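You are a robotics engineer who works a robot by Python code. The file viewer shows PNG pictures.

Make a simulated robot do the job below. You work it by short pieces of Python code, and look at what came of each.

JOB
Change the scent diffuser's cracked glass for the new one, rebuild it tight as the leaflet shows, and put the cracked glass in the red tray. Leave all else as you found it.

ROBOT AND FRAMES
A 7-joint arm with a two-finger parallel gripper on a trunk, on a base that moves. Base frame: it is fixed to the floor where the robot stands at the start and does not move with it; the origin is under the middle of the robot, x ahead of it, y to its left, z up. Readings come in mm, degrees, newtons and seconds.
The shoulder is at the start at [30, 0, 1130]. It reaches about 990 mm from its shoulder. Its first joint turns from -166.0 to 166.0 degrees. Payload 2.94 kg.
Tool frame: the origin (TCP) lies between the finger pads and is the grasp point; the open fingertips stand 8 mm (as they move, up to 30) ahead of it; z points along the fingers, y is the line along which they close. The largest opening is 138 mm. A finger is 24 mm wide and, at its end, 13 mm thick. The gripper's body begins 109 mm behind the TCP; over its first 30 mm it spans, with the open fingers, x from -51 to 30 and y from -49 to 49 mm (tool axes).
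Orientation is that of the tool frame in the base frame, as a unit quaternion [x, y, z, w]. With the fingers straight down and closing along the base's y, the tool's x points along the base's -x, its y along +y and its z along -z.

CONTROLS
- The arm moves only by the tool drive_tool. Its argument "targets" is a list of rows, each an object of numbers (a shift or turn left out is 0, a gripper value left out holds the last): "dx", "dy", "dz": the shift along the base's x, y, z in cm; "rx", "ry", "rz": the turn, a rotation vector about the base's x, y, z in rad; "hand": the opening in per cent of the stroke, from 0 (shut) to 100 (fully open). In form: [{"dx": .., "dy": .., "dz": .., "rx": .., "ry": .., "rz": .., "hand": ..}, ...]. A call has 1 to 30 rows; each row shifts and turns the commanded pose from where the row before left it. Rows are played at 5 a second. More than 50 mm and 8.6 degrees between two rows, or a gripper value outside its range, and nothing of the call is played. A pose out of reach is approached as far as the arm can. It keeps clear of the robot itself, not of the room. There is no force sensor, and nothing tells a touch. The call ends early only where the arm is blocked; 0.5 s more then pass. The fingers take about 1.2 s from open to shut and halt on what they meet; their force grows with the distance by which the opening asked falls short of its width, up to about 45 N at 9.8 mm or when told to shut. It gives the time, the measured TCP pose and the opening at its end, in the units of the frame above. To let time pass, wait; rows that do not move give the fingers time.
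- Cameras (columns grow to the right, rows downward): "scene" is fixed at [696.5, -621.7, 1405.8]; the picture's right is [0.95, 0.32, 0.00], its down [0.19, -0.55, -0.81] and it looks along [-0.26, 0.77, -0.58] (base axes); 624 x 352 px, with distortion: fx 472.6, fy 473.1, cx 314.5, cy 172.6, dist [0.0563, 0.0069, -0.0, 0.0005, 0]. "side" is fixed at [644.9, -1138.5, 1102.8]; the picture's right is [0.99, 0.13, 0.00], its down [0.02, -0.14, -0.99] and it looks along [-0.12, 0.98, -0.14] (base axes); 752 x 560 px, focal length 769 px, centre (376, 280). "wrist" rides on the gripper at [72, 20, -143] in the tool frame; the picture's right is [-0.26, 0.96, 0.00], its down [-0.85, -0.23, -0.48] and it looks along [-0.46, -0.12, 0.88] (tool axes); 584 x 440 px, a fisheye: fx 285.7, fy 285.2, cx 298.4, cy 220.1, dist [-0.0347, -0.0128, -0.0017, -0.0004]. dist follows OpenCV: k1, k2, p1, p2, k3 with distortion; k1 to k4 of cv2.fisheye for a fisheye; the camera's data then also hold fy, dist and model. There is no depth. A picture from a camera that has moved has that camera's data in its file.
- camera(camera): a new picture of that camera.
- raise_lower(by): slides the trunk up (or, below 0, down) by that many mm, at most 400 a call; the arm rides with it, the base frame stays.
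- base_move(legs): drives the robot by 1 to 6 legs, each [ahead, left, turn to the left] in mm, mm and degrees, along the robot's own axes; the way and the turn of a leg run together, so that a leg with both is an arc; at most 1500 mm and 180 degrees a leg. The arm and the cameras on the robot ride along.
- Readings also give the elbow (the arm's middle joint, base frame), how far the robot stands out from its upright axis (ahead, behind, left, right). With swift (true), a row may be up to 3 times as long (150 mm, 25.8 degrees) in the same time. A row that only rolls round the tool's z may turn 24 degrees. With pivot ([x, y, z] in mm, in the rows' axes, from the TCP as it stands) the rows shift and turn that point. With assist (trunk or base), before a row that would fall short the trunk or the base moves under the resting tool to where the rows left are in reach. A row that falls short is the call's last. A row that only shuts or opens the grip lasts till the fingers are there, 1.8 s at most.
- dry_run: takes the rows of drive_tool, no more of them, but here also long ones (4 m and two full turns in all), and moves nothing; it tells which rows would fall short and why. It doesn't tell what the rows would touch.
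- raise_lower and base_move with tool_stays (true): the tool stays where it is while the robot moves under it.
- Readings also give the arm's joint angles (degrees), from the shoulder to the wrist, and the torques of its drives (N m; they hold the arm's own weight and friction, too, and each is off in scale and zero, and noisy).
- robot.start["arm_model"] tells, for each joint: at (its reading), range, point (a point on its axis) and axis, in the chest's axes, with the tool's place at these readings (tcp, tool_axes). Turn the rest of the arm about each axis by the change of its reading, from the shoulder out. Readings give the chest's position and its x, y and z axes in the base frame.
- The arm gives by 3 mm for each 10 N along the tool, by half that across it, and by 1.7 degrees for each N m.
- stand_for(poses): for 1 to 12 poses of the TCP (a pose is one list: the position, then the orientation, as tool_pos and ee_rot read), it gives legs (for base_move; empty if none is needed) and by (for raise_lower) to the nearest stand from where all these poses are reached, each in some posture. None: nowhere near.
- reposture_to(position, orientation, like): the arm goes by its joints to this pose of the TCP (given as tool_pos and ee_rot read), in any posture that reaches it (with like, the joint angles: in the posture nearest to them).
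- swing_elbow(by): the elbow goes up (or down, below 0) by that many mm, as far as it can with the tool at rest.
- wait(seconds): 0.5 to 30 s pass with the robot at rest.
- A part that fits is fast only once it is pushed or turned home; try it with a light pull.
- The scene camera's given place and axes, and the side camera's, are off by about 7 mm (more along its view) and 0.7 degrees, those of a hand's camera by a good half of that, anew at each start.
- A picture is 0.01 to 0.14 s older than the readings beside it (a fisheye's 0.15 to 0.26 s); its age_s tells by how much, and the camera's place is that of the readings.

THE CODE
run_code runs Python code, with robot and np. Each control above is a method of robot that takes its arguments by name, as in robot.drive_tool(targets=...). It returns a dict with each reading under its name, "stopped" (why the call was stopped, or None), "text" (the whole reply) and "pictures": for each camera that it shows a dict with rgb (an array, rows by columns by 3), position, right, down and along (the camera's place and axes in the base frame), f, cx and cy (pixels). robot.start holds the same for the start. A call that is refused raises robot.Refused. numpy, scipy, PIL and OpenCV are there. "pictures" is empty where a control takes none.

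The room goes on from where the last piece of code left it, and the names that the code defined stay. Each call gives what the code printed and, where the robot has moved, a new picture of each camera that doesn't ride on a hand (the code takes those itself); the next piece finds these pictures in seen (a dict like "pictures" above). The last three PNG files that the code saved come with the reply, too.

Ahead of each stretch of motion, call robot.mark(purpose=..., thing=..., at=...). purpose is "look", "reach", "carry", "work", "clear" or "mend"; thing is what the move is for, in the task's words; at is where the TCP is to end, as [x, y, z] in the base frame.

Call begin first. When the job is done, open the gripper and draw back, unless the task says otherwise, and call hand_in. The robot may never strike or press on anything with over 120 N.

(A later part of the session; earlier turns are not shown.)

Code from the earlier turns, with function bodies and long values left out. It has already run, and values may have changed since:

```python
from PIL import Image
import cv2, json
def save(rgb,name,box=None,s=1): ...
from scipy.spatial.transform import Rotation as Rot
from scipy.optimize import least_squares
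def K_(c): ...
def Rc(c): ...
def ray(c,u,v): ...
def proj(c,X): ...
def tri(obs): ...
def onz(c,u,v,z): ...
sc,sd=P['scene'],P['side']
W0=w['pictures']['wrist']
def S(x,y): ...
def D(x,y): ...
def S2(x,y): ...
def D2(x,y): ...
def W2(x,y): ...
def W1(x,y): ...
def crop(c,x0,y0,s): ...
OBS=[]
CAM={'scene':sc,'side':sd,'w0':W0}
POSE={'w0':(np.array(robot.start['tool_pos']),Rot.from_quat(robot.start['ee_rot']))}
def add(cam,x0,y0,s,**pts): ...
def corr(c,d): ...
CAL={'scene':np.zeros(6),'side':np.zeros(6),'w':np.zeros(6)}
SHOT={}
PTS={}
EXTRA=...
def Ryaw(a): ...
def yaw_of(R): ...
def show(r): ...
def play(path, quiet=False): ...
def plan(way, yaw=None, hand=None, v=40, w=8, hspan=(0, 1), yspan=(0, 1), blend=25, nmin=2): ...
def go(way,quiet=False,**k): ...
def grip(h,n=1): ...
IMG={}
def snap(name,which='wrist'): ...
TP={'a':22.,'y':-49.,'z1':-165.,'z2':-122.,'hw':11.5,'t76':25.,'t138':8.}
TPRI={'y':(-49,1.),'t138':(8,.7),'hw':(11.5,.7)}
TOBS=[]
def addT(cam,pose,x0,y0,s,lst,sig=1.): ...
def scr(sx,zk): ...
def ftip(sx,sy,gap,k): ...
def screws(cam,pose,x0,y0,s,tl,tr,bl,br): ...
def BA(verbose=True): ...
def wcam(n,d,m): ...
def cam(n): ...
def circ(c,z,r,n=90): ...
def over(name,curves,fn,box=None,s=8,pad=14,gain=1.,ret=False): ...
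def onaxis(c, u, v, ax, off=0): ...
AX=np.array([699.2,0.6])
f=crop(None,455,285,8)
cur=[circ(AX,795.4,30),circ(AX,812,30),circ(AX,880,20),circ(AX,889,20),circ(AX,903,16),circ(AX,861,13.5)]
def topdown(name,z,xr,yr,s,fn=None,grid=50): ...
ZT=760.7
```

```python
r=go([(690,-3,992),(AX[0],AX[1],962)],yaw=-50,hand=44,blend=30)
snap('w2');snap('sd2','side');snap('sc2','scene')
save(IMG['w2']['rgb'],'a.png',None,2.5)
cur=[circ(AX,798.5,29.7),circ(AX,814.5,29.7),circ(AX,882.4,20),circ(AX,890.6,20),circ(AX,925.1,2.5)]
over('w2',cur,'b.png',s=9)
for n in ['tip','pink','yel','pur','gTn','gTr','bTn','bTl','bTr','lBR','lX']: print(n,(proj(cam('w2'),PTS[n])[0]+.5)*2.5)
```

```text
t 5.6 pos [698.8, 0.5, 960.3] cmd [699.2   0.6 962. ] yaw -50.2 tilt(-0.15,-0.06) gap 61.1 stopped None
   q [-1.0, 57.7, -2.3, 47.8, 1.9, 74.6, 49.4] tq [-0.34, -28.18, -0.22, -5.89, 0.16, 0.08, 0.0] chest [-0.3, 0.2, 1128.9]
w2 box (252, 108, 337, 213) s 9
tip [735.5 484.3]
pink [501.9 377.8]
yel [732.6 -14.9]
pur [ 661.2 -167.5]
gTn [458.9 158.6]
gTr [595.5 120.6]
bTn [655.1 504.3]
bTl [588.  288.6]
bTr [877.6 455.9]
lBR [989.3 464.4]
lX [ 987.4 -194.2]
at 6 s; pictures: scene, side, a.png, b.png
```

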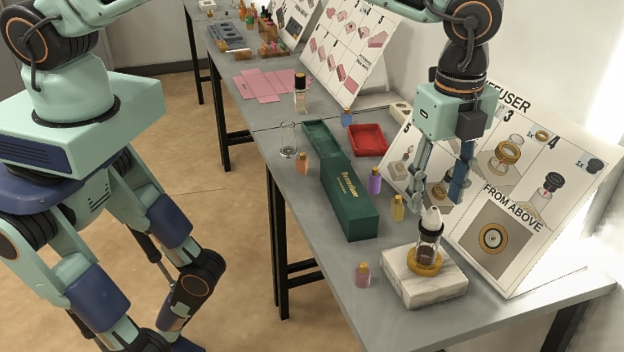

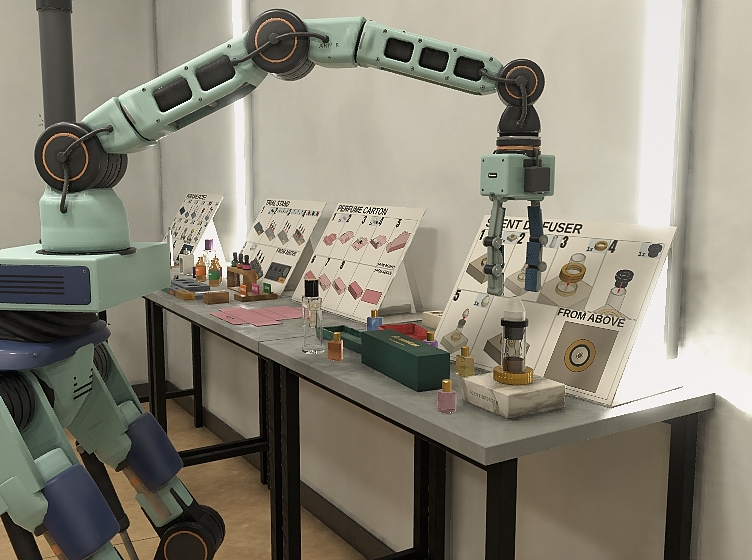

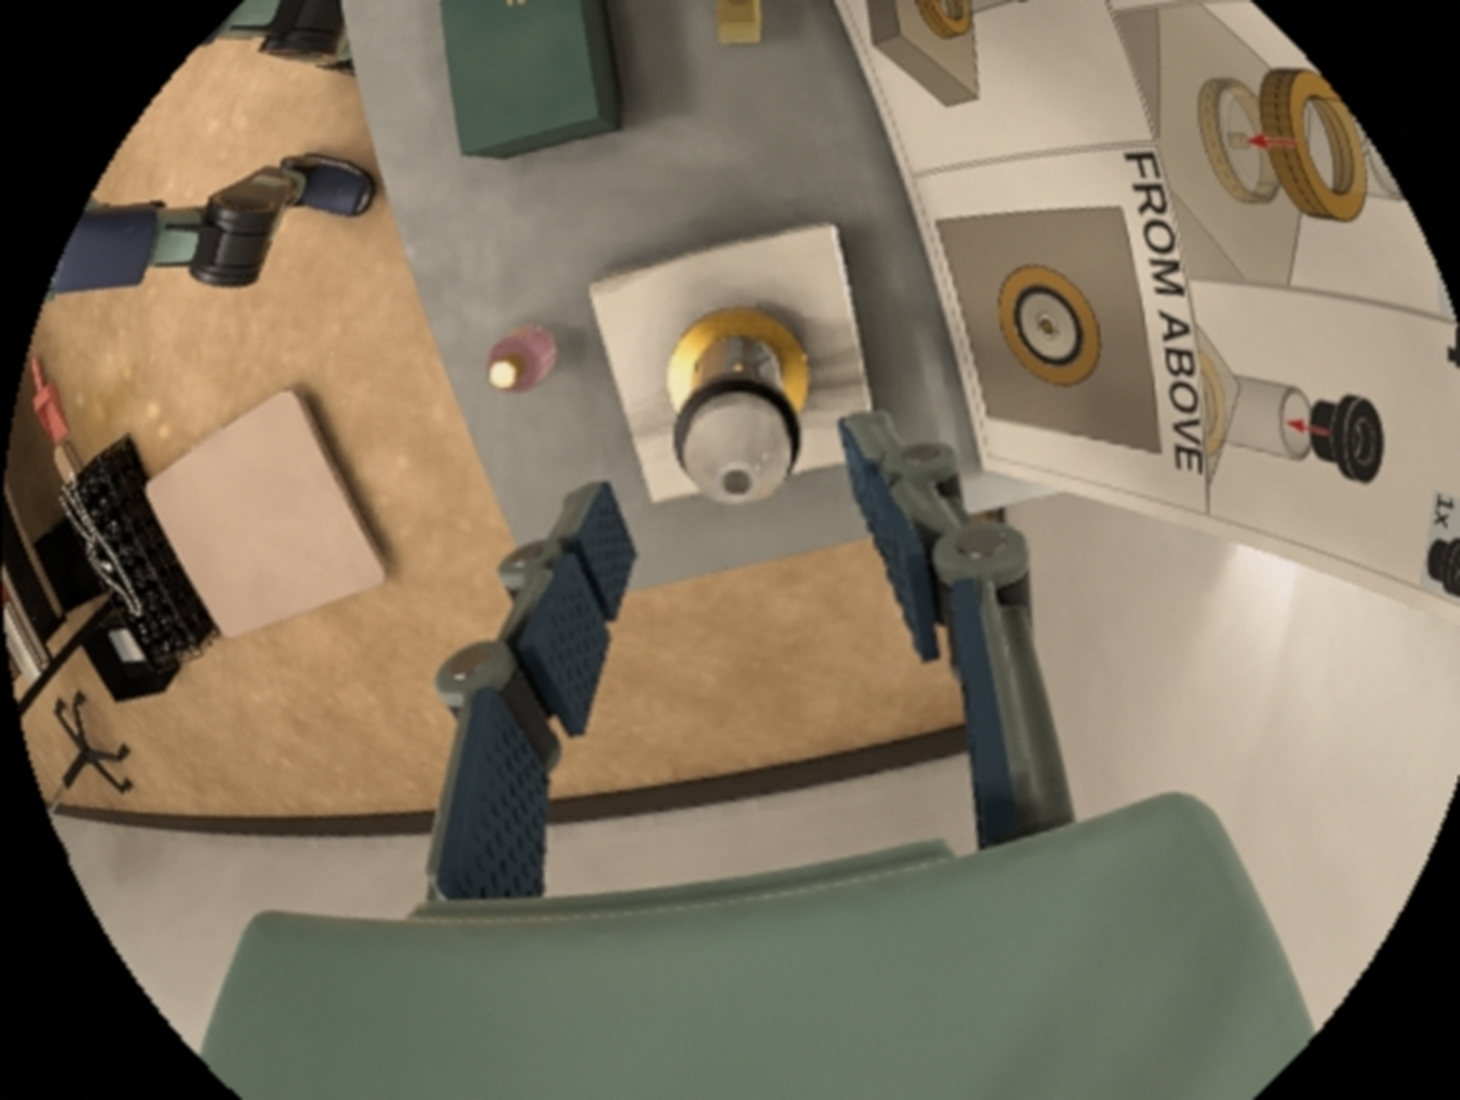

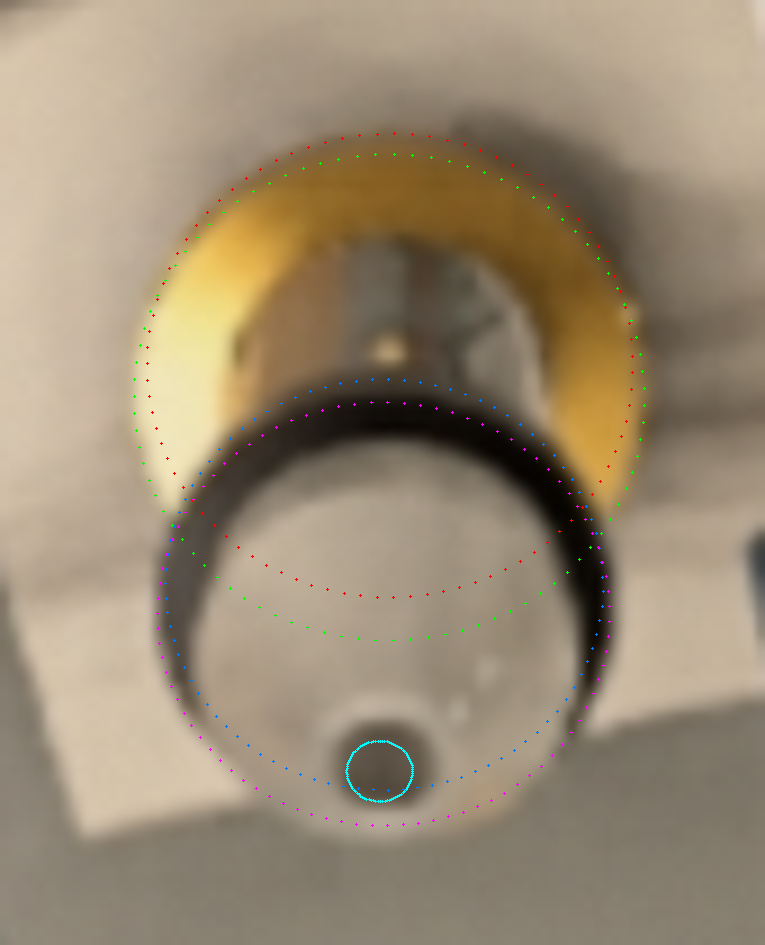

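```python
im=Image.fromarray(IMG['w2']['rgb']).crop((440,0,584,250)).rotate(90,expand=True); im.resize((im.width*5,im.height*5),Image.LANCZOS).save('a.png')
save(IMG['sd2']['rgb'],'b.png',(465,140,575,340),6)
save(IMG['w2']['rgb'],'c.png',(170,40,410,230),5)
```

```text
at 6 s; pictures: a.png, b.png, c.png
```

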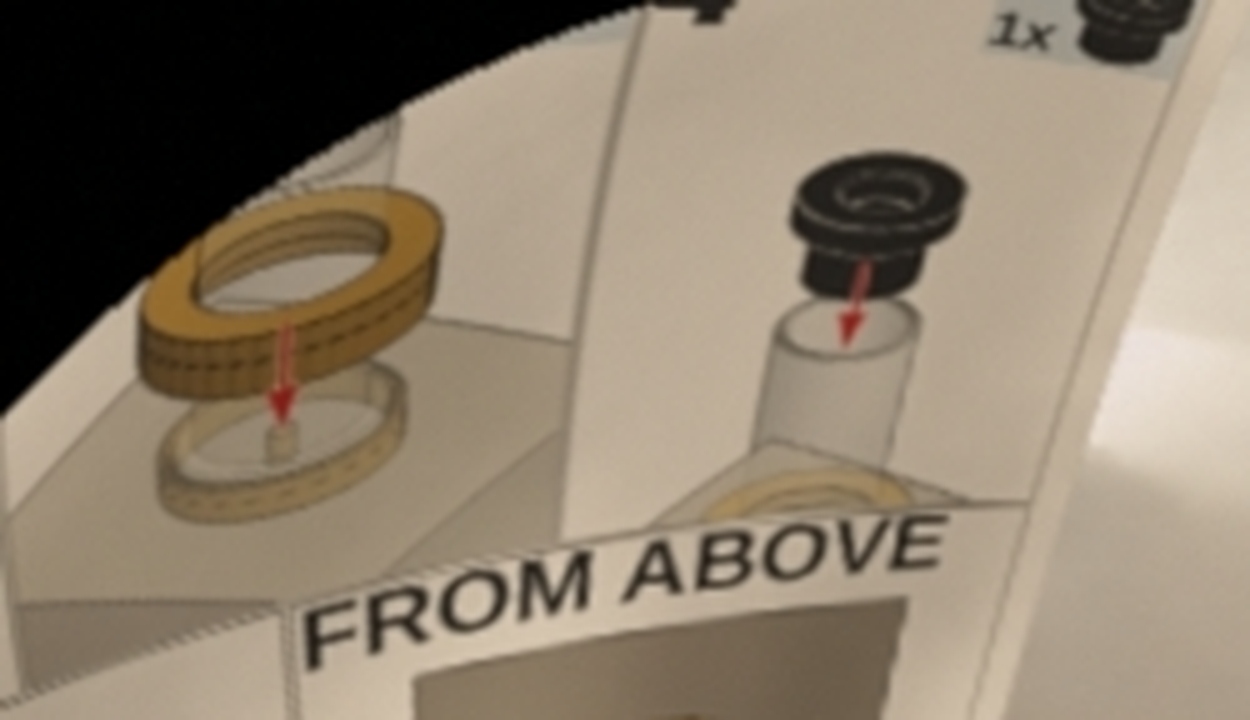

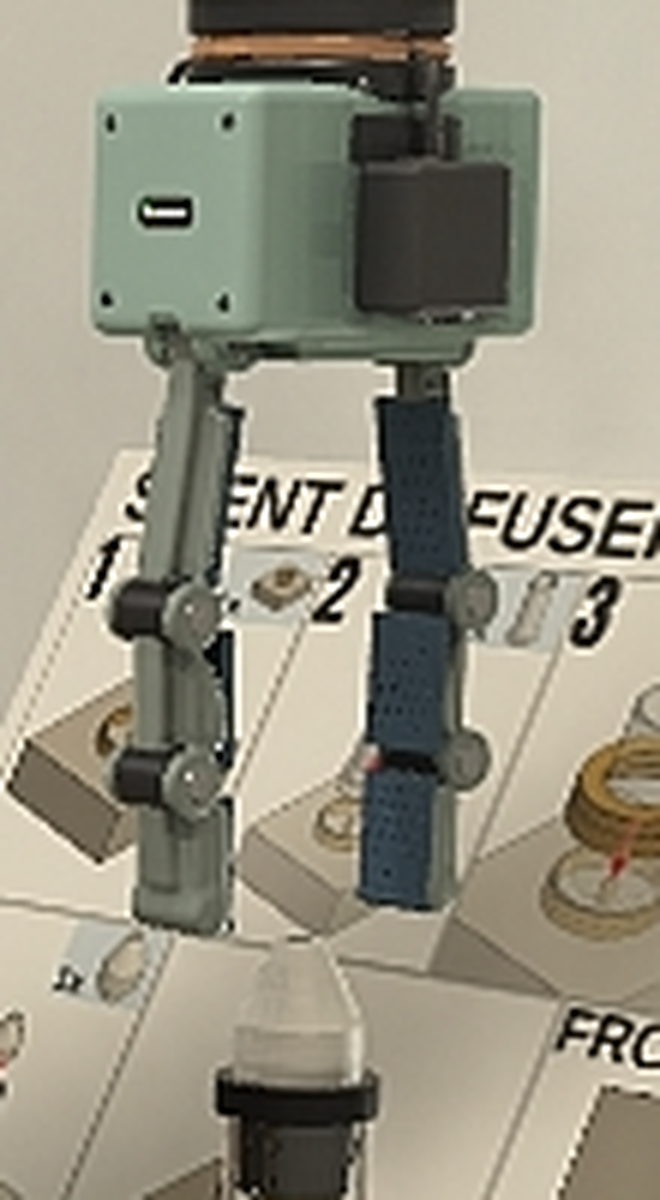

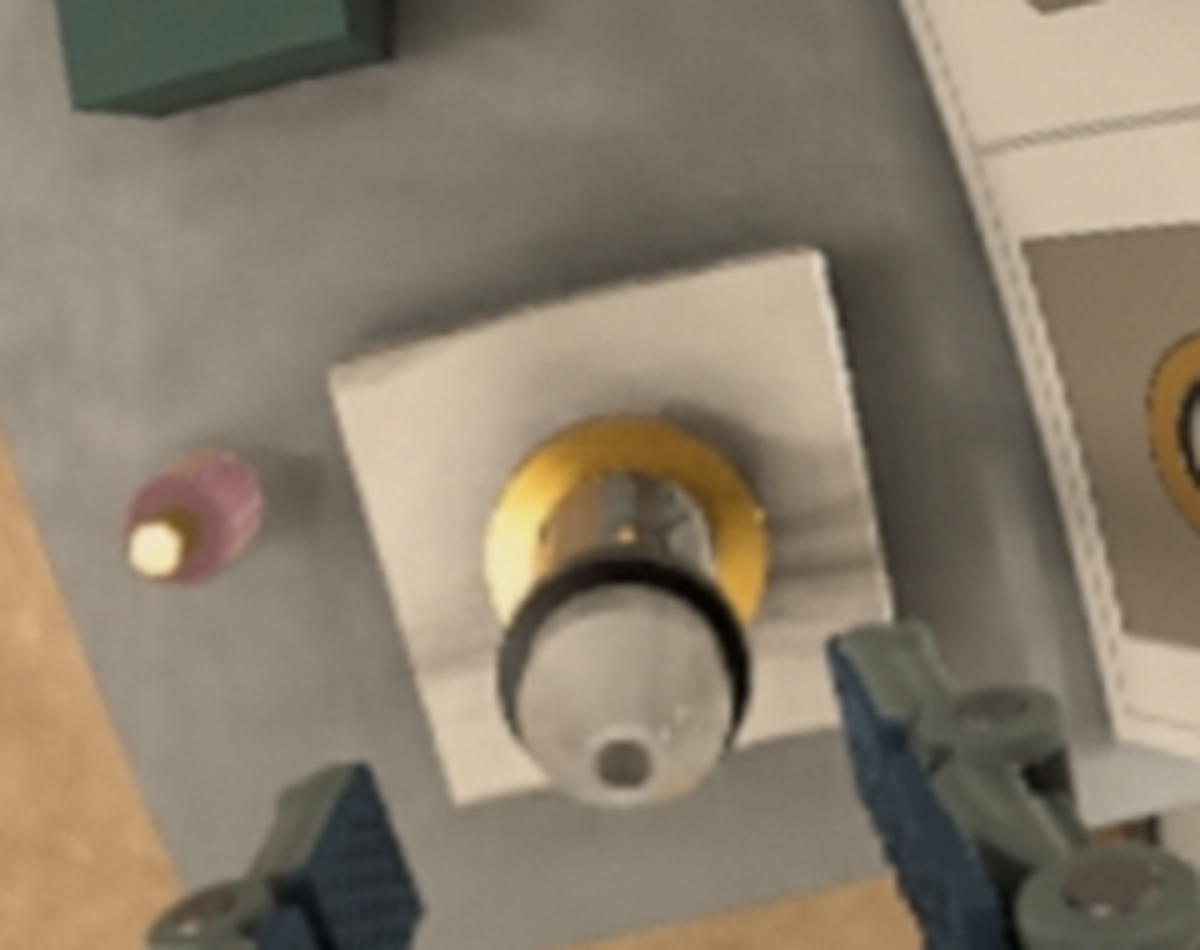

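```python
add('w2',170,40,5,tip=(623,763),pink=(156,549),gTn=(73,109),gBn=(156,118),bTl=(331,381),bTn=(456,806),lBR=(1118,738))
screws('side','w2',465,140,6,(111,122),(228,121),(106,300),(223,302))
TP['t61']=28.
addT('w2','w2',170,40,5,[(ftip(1,1,61.1,'t61'),(827,643)),(ftip(1,-1,61.1,'t61'),(365,762)),(ftip(-1,-1,61.1,'t61'),(427,910))])
addT('side','w2',465,140,6,[(ftip(1,1,61.1,'t61'),(360,901)),(ftip(-1,1,61.1,'t61'),(430,910))])
BA()
```

```text
{'scene': array([ 8.87, -0.53,  1.15, -0.53, -0.15,  0.23]), 'side': array([-2.  , -1.33, -6.15, -0.19,  0.36, -0.02]), 'w': array([ 2.75,  0.6 , -2.05, -0.11, -0.45, -0.28])}
{'w0': array([ 0.28, -0.01,  0.17,  0.  , -0.02, -0.06]), 'w1': array([-0.37,  0.11, -0.16,  0.01, -0.  , -0.01]), 'w2': array([ 0.03, -0.1 , -0.03,  0.01,  0.01,  0.04])}
{'a': 21.1, 'y': -48.5, 'z1': -164.0, 'z2': -122.1, 'hw': 11.7, 't76': 26.0, 't138': 8.1, 't61': 29.6}
bBn [690.  -73.2 761.5] [('scene', [0.3, 0.2]), ('side', [-0.0, -0.0]), ('w0', [-0.1, -0.9])]
bTl [623.5   9.6 795.4] [('scene', [-0.0, -0.1]), ('side', [0.6, 0.4]), ('w1', [-0.2, 0.6]), ('w2', [-0.7, -0.8])]
bTn [689.1 -75.  795.1] [('scene', [0.0, -0.3]), ('side', [-0.7, -0.0]), ('w0', [-0.5, 0.2]), ('w1', [0.0, 0.2]), ('w2', [0.3, 0.0])]
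bTr [774.5  -8.7 795.5] [('scene', [-0.0, -0.1]), ('side', [0.1, 0.2])]
blu [421.1 498.1 810.4] [('side', [0.1, 0.0]), ('scene', [-0.1, -0.1])]
gBf [433.9 228.9 760.4] [('side', [0.3, -0.3]), ('scene', [-0.0, -0.1]), ('w0', [-0.4, -0.4])]
gBn [551.6  49.7 760.5] [('scene', [0.2, -0.4]), ('side', [-0.4, -0.3]), ('w1', [-0.1, 0.0]), ('w2', [0.2, 0.3])]
gTf [433.2 231.2 816.7] [('side', [0.2, -0.0]), ('scene', [-0.2, -0.1])]
gTn [551.4  50.  816.8] [('scene', [0.3, -0.2]), ('side', [-0.0, 0.3]), ('w2', [-0.2, -0.0])]
gTr [601.   81.2 817. ] [('scene', [0.0, 0.1]), ('side', [0.2, -0.1]), ('w1', [-0.0, -0.2])]
l1 [656.3 386.6 997.2] [('scene', [0.5, 0.1]), ('side', [-0.4, -0.1])]
l5 [610.8 344.2 882.1] [('scene', [-0.2, -0.7]), ('side', [0.1, 0.2]), ('w1', [-0.3, 0.1])]
lBL [548.5 303.3 766.5] [('scene', [-1.6, 1.4]), ('w0', [0.2, 0.2]), ('w1', [0.6, 0.2])]
lBR [844.5   2.4 760.8] [('scene', [-0.4, 0.8]), ('side', [-0.1, -0.2]), ('w2', [0.4, -0.1])]
lTL [ 656.4  409.6 1023.8] [('scene', [-0.2, -0.1]), ('side', [0.2, 0.0])]
lX [672.6 271.3 885.4] [('scene', [1.5, 0.1]), ('side', [-0.6, -0.3]), ('w0', [-0.2, -0.2]), ('w1', [-0.1, -0.0])]
ora [384.2 247.7 810.6] [('side', [0.0, 0.1]), ('scene', [-0.1, 0.1]), ('w0', [0.2, 0.1])]
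pink [601.3 -39.9 804. ] [('scene', [0.1, 0.2]), ('side', [0.2, 0.3]), ('w0', [0.5, 0.9]), ('w1', [0.3, -0.7]), ('w2', [-0.3, 0.3])]
pur [559.8 228.8 820.2] [('side', [-0.2, 0.3]), ('scene', [0.1, 0.2]), ('w0', [0.1, 0.8]), ('w1', [0.2, -0.3])]
tip [699.2   1.1 924.7] [('scene', [-0.0, -0.2]), ('side', [0.5, 0.1]), ('w1', [0.1, -0.2]), ('w2', [-0.1, 0.1])]
yel [624.5 159.6 811. ] [('scene', [0.2, -0.2]), ('side', [0.1, -0.0]), ('w1', [-0.2, -0.2])]
[('w0', 'w0', [-0.0, -0.2]), ('w0', 'w0', [-0.3, -0.0]), ('w0', 'w0', [0.2, 0.1]), ('w0', 'w0', [-0.2, -0.2]), ('side', 'w0', [0.6, -0.3]), ('side', 'w0', [-0.9, -0.2]), ('side', 'w0', [-0.2, 0.0]), ('side', 'w0', [-0.0, -0.2]), ('side', 'w0', [0.1, 0.2]), ('side', 'w0', [-0.1, -0.2]), ('scene', 'w0', [-0.1, -0.2]), ('scene', 'w0', [0.1, 0.0]), ('scene', 'w0', [-0.0, 0.2]), ('scene', 'w0', [0.1, 0.2]), ('side', 'w1', [0.2, 0.3]), ('side', 'w1', [0.1, 0.0]), ('side', 'w1', [0.3, 0.0]), ('side', 'w1', [-0.0, -0.0]), ('scene', 'w1', [0.0, 0.1]), ('scene', 'w1', [0.1, 0.0]), ('scene', 'w1', [0.0, -0.1]), ('scene', 'w1', [-0.1, -0.1]), ('w1', 'w1', [-1.4, -0.7]), ('w1', 'w1', [1.3, -0.5]), ('w1', 'w1', [0.5, 0.4]), ('scene', 'w1', [-3.9, -1.3]), ('scene', 'w1', [-0.3, 0.0]), ('side', 'w1', [-0.7, -1.0]), ('side', 'w2', [-0.2, 0.1]), ('side', 'w2', [-0.0, -0.2]), ('side', 'w2', [-0.0, -0.3]), ('side', 'w2', [0.1, -0.1]), ('w2', 'w2', [-1.2, 0.8]), ('w2', 'w2', [1.7, 0.3]), ('w2', 'w2', [0.6, 0.3]), ('side', 'w2', [-0.2, -0.1]), ('side', 'w2', [-0.9, 0.4])]
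at 6 s; pictures: none, as the robot has not moved
```

```python
AX=np.array([699.3,0.9])
r=go([(699.6,1.0,911)],hand=37,v=20)
snap('w3');snap('sd3','side')
r=grip(20)
snap('w4');snap('sd4','side')
def multi(items,fn,s=6,gain=1.):
    ims=[]
    for n,box in items:
        im=Image.fromarray(np.clip(IMG[n]['rgb']*float(gain),0,255).astype(np.uint8)).crop(box); ims.append(im.resize((int(im.width*s),int(im.height*s)),Image.BICUBIC))
    o=Image.new('RGB',(sum(i.width for i in ims),max(i.height for i in ims)));x=0
    for i in ims:o.paste(i,(x,0));x+=i.width
    o.save(fn)
multi([('sd3',(470,270,560,400)),('sd4',(470,270,560,400))],'a.png',7)
multi([('w3',(220,120,380,290)),('w4',(220,120,380,290))],'b.png',4.5)
```

```text
t 6.9 pos [698.6, 0.7, 909.7] cmd [699.6   1.  911. ] yaw -50.3 tilt(-0.36,0.04) gap 56.2 stopped None
   q [-1.1, 60.8, -2.3, 50.3, 2.1, 69.1, 49.3] tq [-0.13, -26.99, 0.04, -5.96, 0.11, 0.1, -0.02] chest [-0.4, 0.2, 1128.9]
t 7.7 pos [699.0, -0.1, 910.3] cmd [699.6   1.  911. ] yaw -50.3 tilt(-0.36,0.04) gap 40.6 stopped None
   q [-1.1, 60.8, -2.3, 50.2, 2.1, 69.3, 49.3] tq [-0.11, -27.56, 0.02, -6.09, 0.13, 0.06, -0.02] chest [-0.3, 0.2, 1128.9]
at 8 s; pictures: scene, side, a.png, b.png
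```

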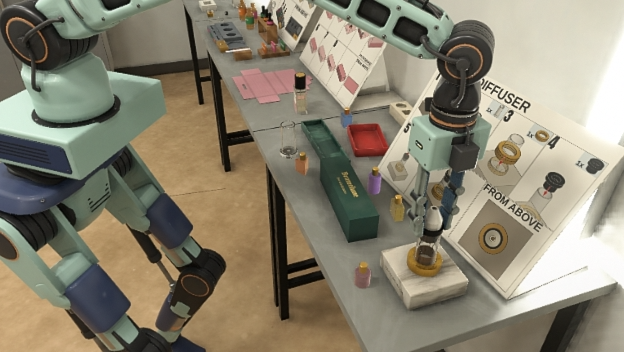

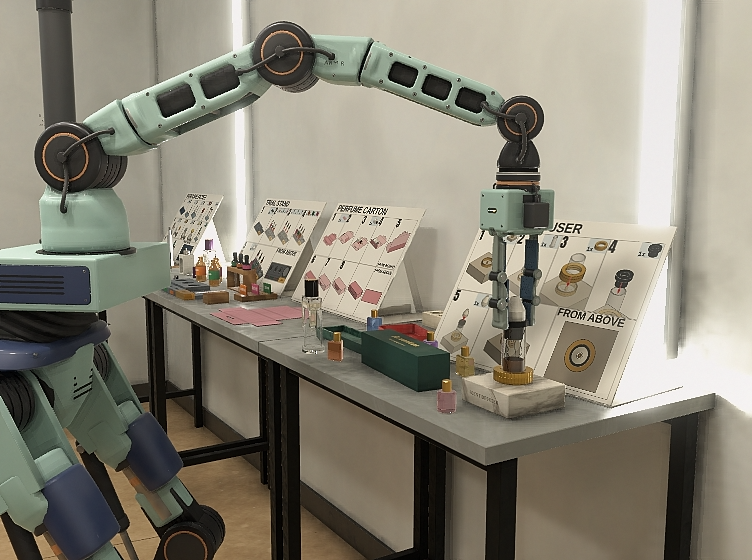

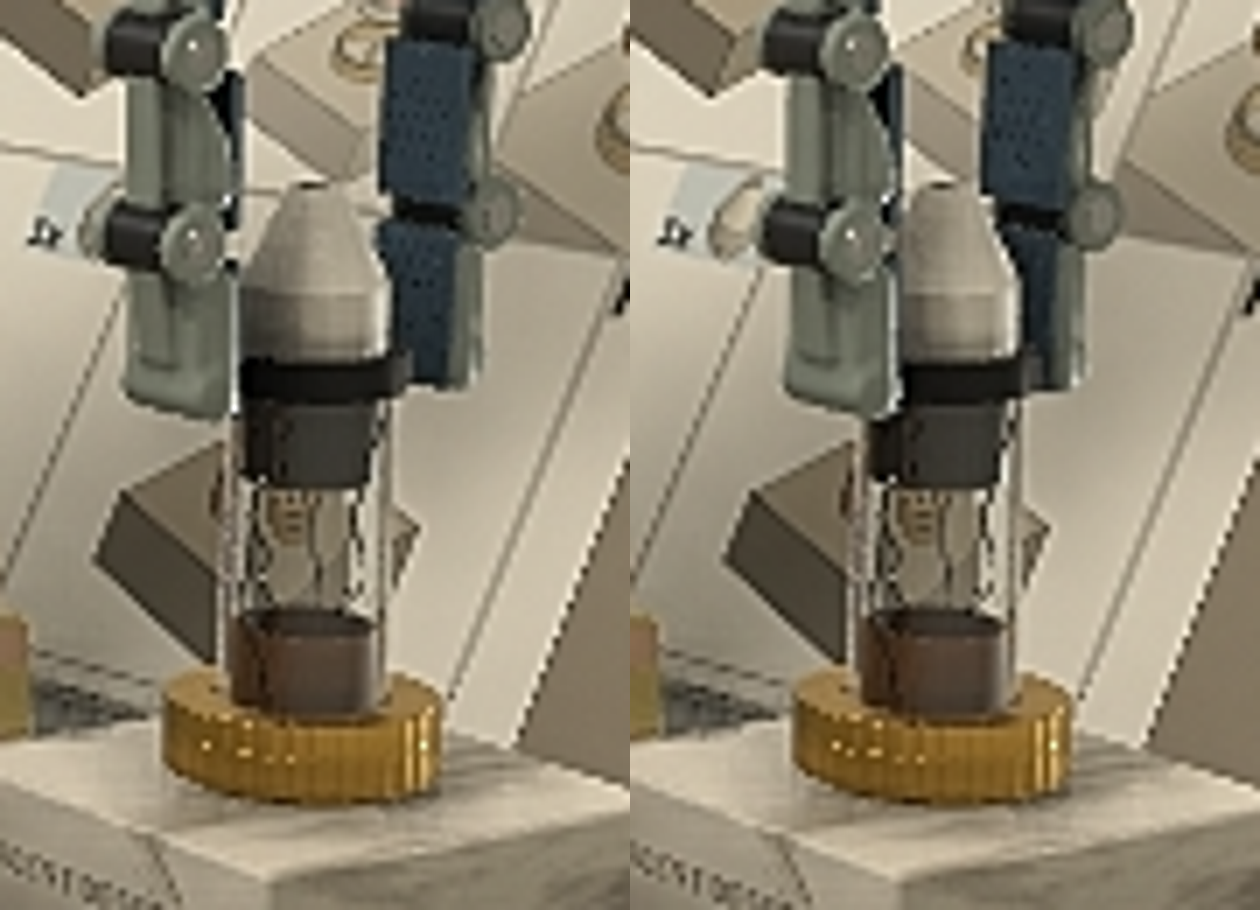

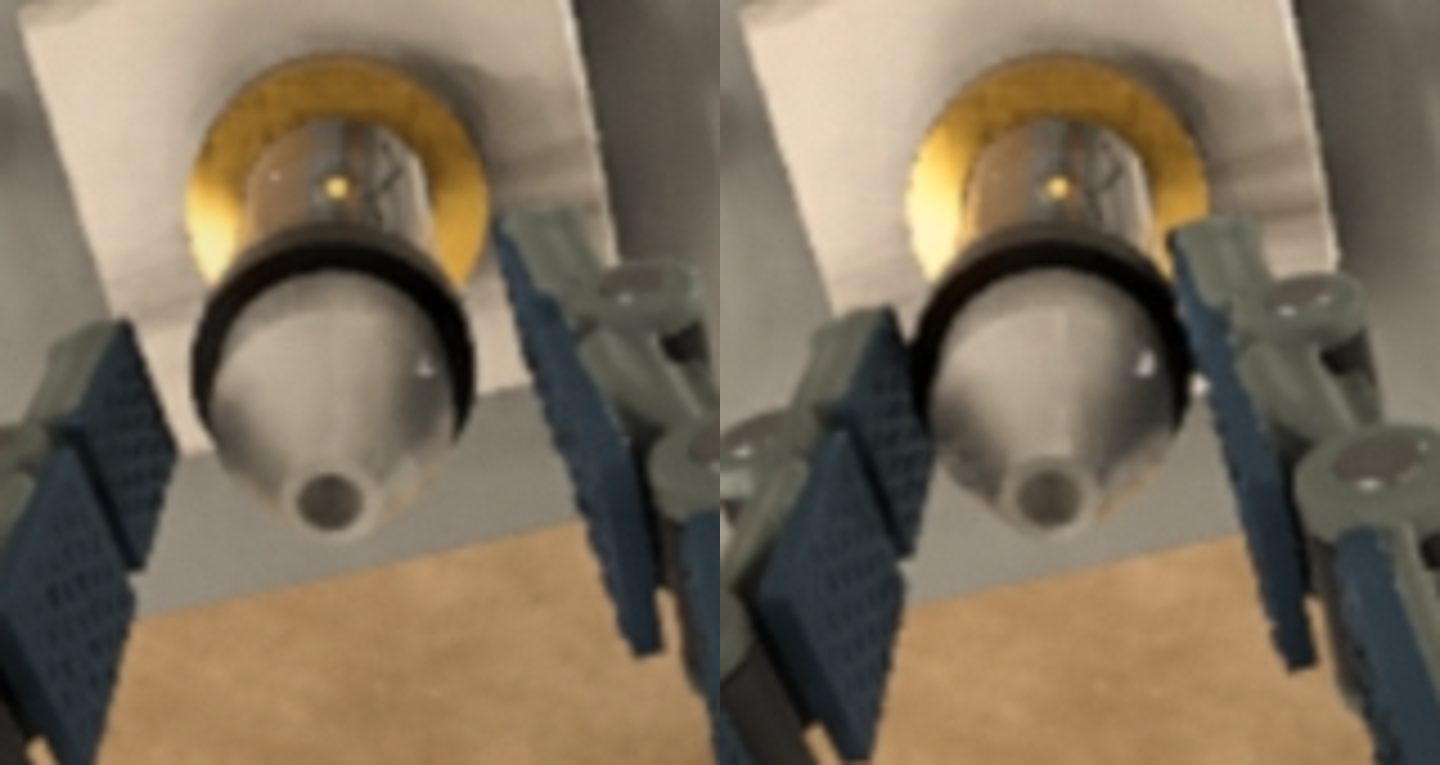

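```python
robot.mark(purpose='work',thing='pull the black plug out of the cracked glass',at=[699.6,1,945])
r=go([(699.6,1.0,921)],v=2.5)
snap('w5');snap('sd5','side')
multi([('sd4',(455,270,575,425)),('sd5',(455,270,575,425))],'a.png',6)
```

```text
t 9.1 pos [698.9, 0.4, 920.4] cmd [699.6   1.  921. ] yaw -50.3 tilt(-0.36,0.04) gap 40.6 stopped None
   q [-1.1, 60.2, -2.3, 49.8, 2.1, 70.3, 49.3] tq [-0.11, -27.54, -0.05, -6.13, 0.12, 0.07, -0.01] chest [-0.3, 0.2, 1128.9]
at 9 s; pictures: scene, side, a.png
```

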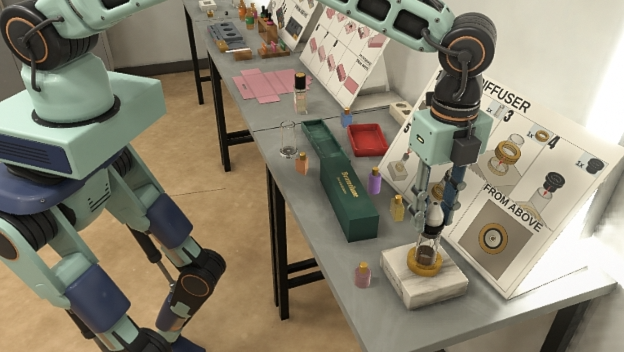

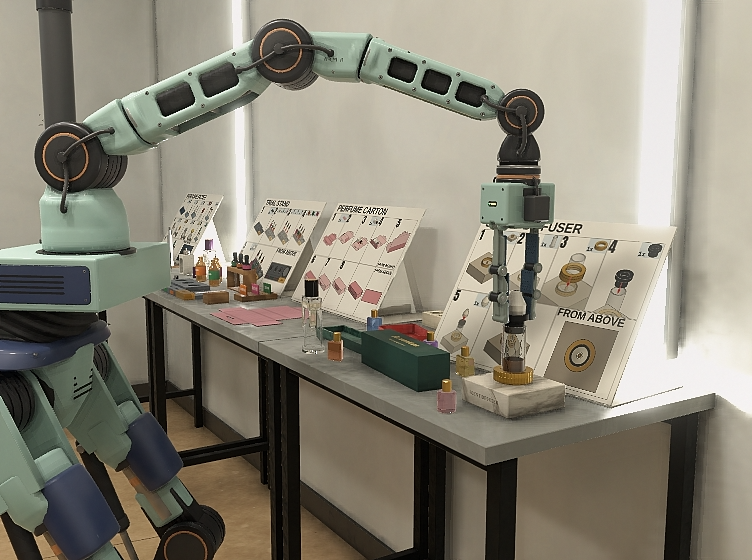

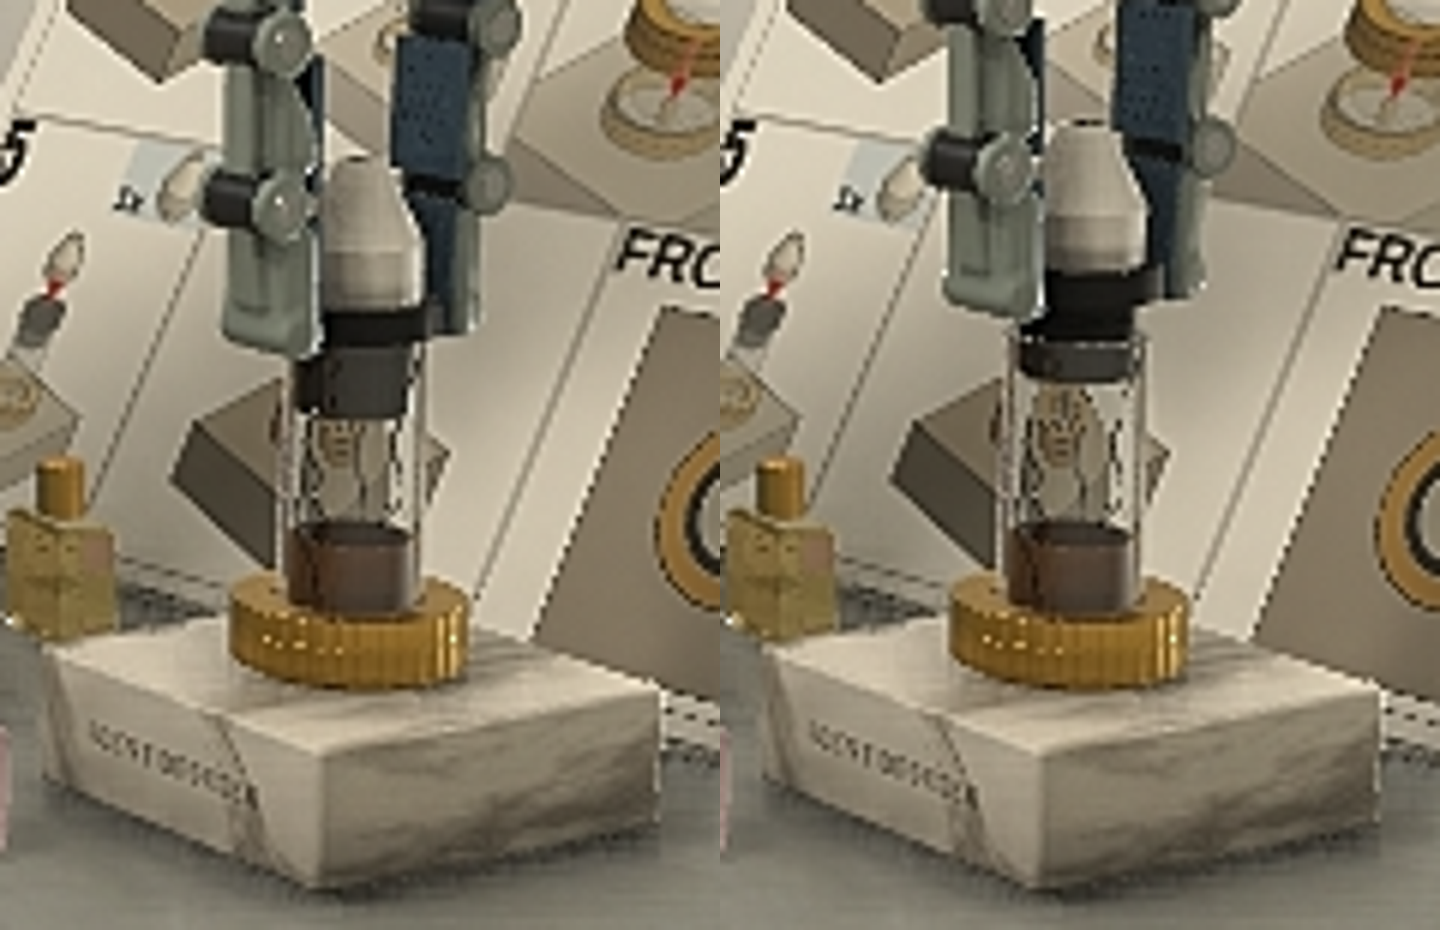

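```python
PC=np.array([566.,1.])
robot.mark(purpose='carry',thing='the black plug with its nozzle, to a free spot on the table',at=[566,1,810])
r=go([(699.6,1.0,958),(630,1,950),(PC[0],PC[1],885),(PC[0],PC[1],816)],v=30,blend=22)
snap('w6');snap('sd6','side');snap('sc6','scene')
p=POSE['w6'][0]
over('sd6',[circ(p,ZT,13.3),circ(p,p[2]-48.6,13.3)],'a.png',box=(395,330,475,430),s=10)
save(IMG['w6']['rgb'],'b.png',None,2)
multi([('w5',(220,120,380,290)),('w6',(220,120,380,290))],'c.png',4.5)
```

```text
t 11.8 pos [564.8, 0.4, 815.1] cmd [566.   1. 816.] yaw -50.3 tilt(-0.36,0.04) gap 40.6 stopped None
   q [-0.9, 48.9, -1.2, 93.0, 1.4, 38.4, 49.2] tq [-0.07, -23.86, 0.12, -4.28, 0.15, -0.06, -0.03] chest [-0.2, 0.2, 1129.3]
sd6 box (395, 330, 475, 430) s 10
at 12 s; pictures: scene, side, a.png, b.png, c.png
```

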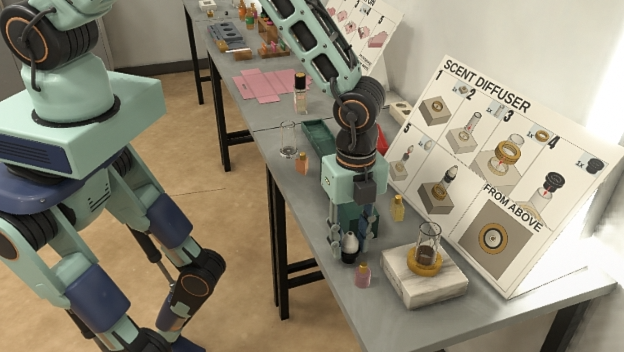

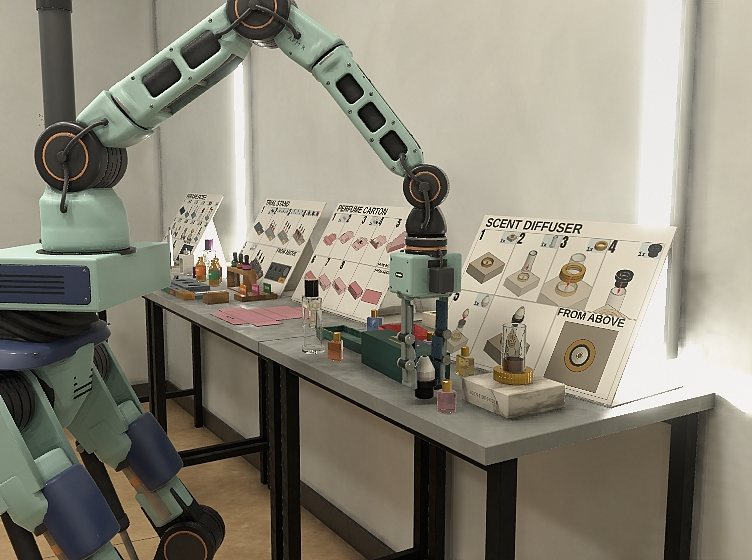

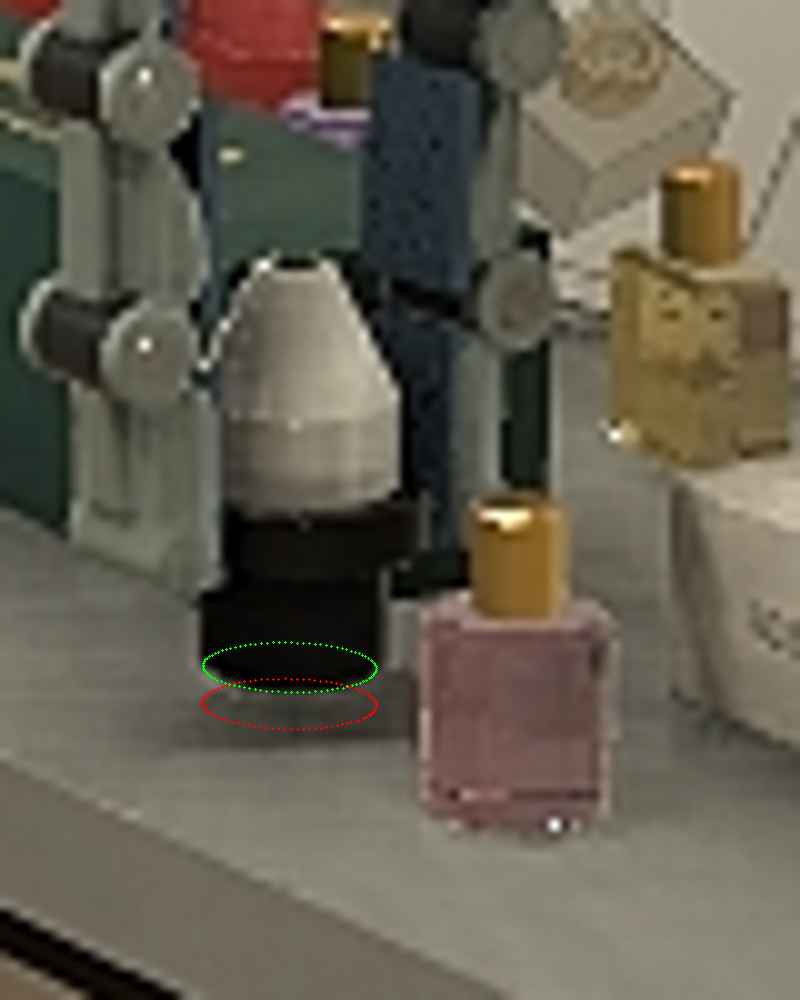

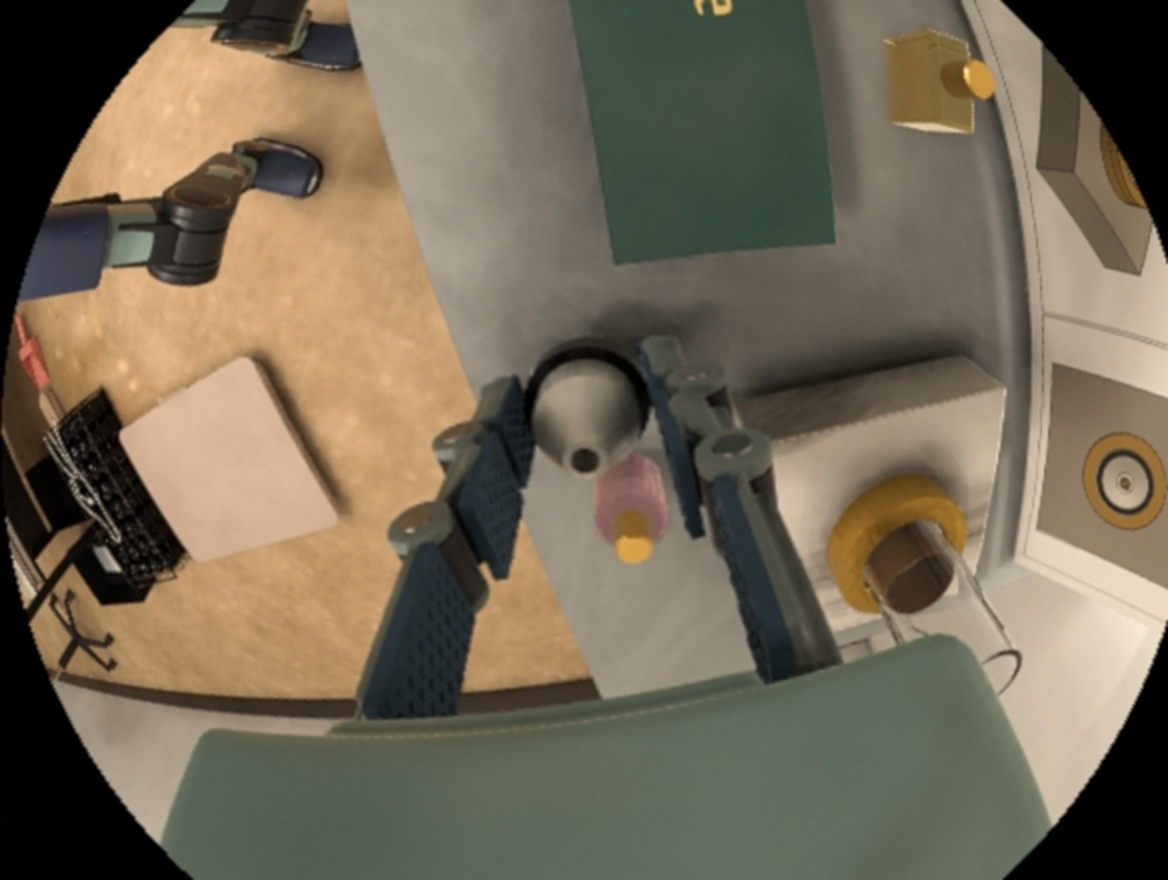

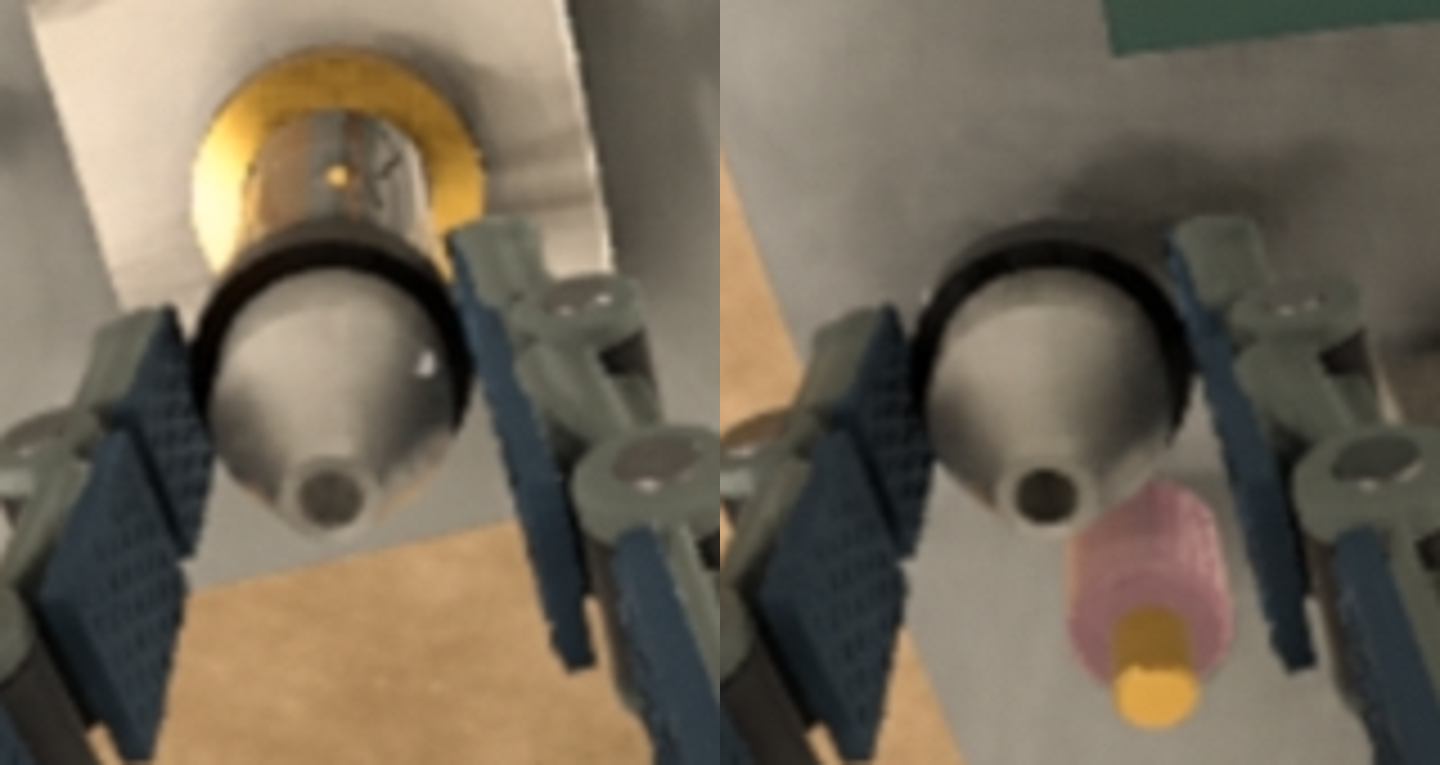

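```python
r=go([(PC[0],PC[1],809.8)],v=3)
snap('w7');snap('sd7','side')
robot.mark(purpose='clear',thing='the black plug with its nozzle',at=[566,1,870])
r=grip(42)
snap('w8');snap('sd8','side');snap('sc8','scene')
multi([('sd6',(395,340,465,420)),('sd7',(395,340,465,420)),('sd8',(395,340,465,420))],'a.png',7,1.4)
multi([('w7',(220,120,380,290)),('w8',(220,120,380,290))],'b.png',4.5)
```

```text
t 12.7 pos [565.8, 1.2, 809.5] cmd [566.    1.  809.8] yaw -50.3 tilt(-0.36,0.04) gap 40.6 stopped None
   q [-0.9, 49.6, -1.2, 92.8, 1.4, 37.8, 49.2] tq [-0.16, -23.27, 0.03, -4.47, 0.11, 0.08, -0.01] chest [-0.2, 0.2, 1129.3]
t 13.5 pos [565.8, 1.1, 809.7] cmd [566.    1.  809.8] yaw -50.3 tilt(-0.36,0.04) gap 57.8 stopped None
   q [-0.9, 49.6, -1.2, 92.8, 1.4, 37.8, 49.2] tq [-0.14, -23.14, 0.08, -4.3, 0.13, 0.07, -0.02] chest [-0.3, 0.2, 1129.3]
at 14 s; pictures: scene, side, a.png, b.png
```

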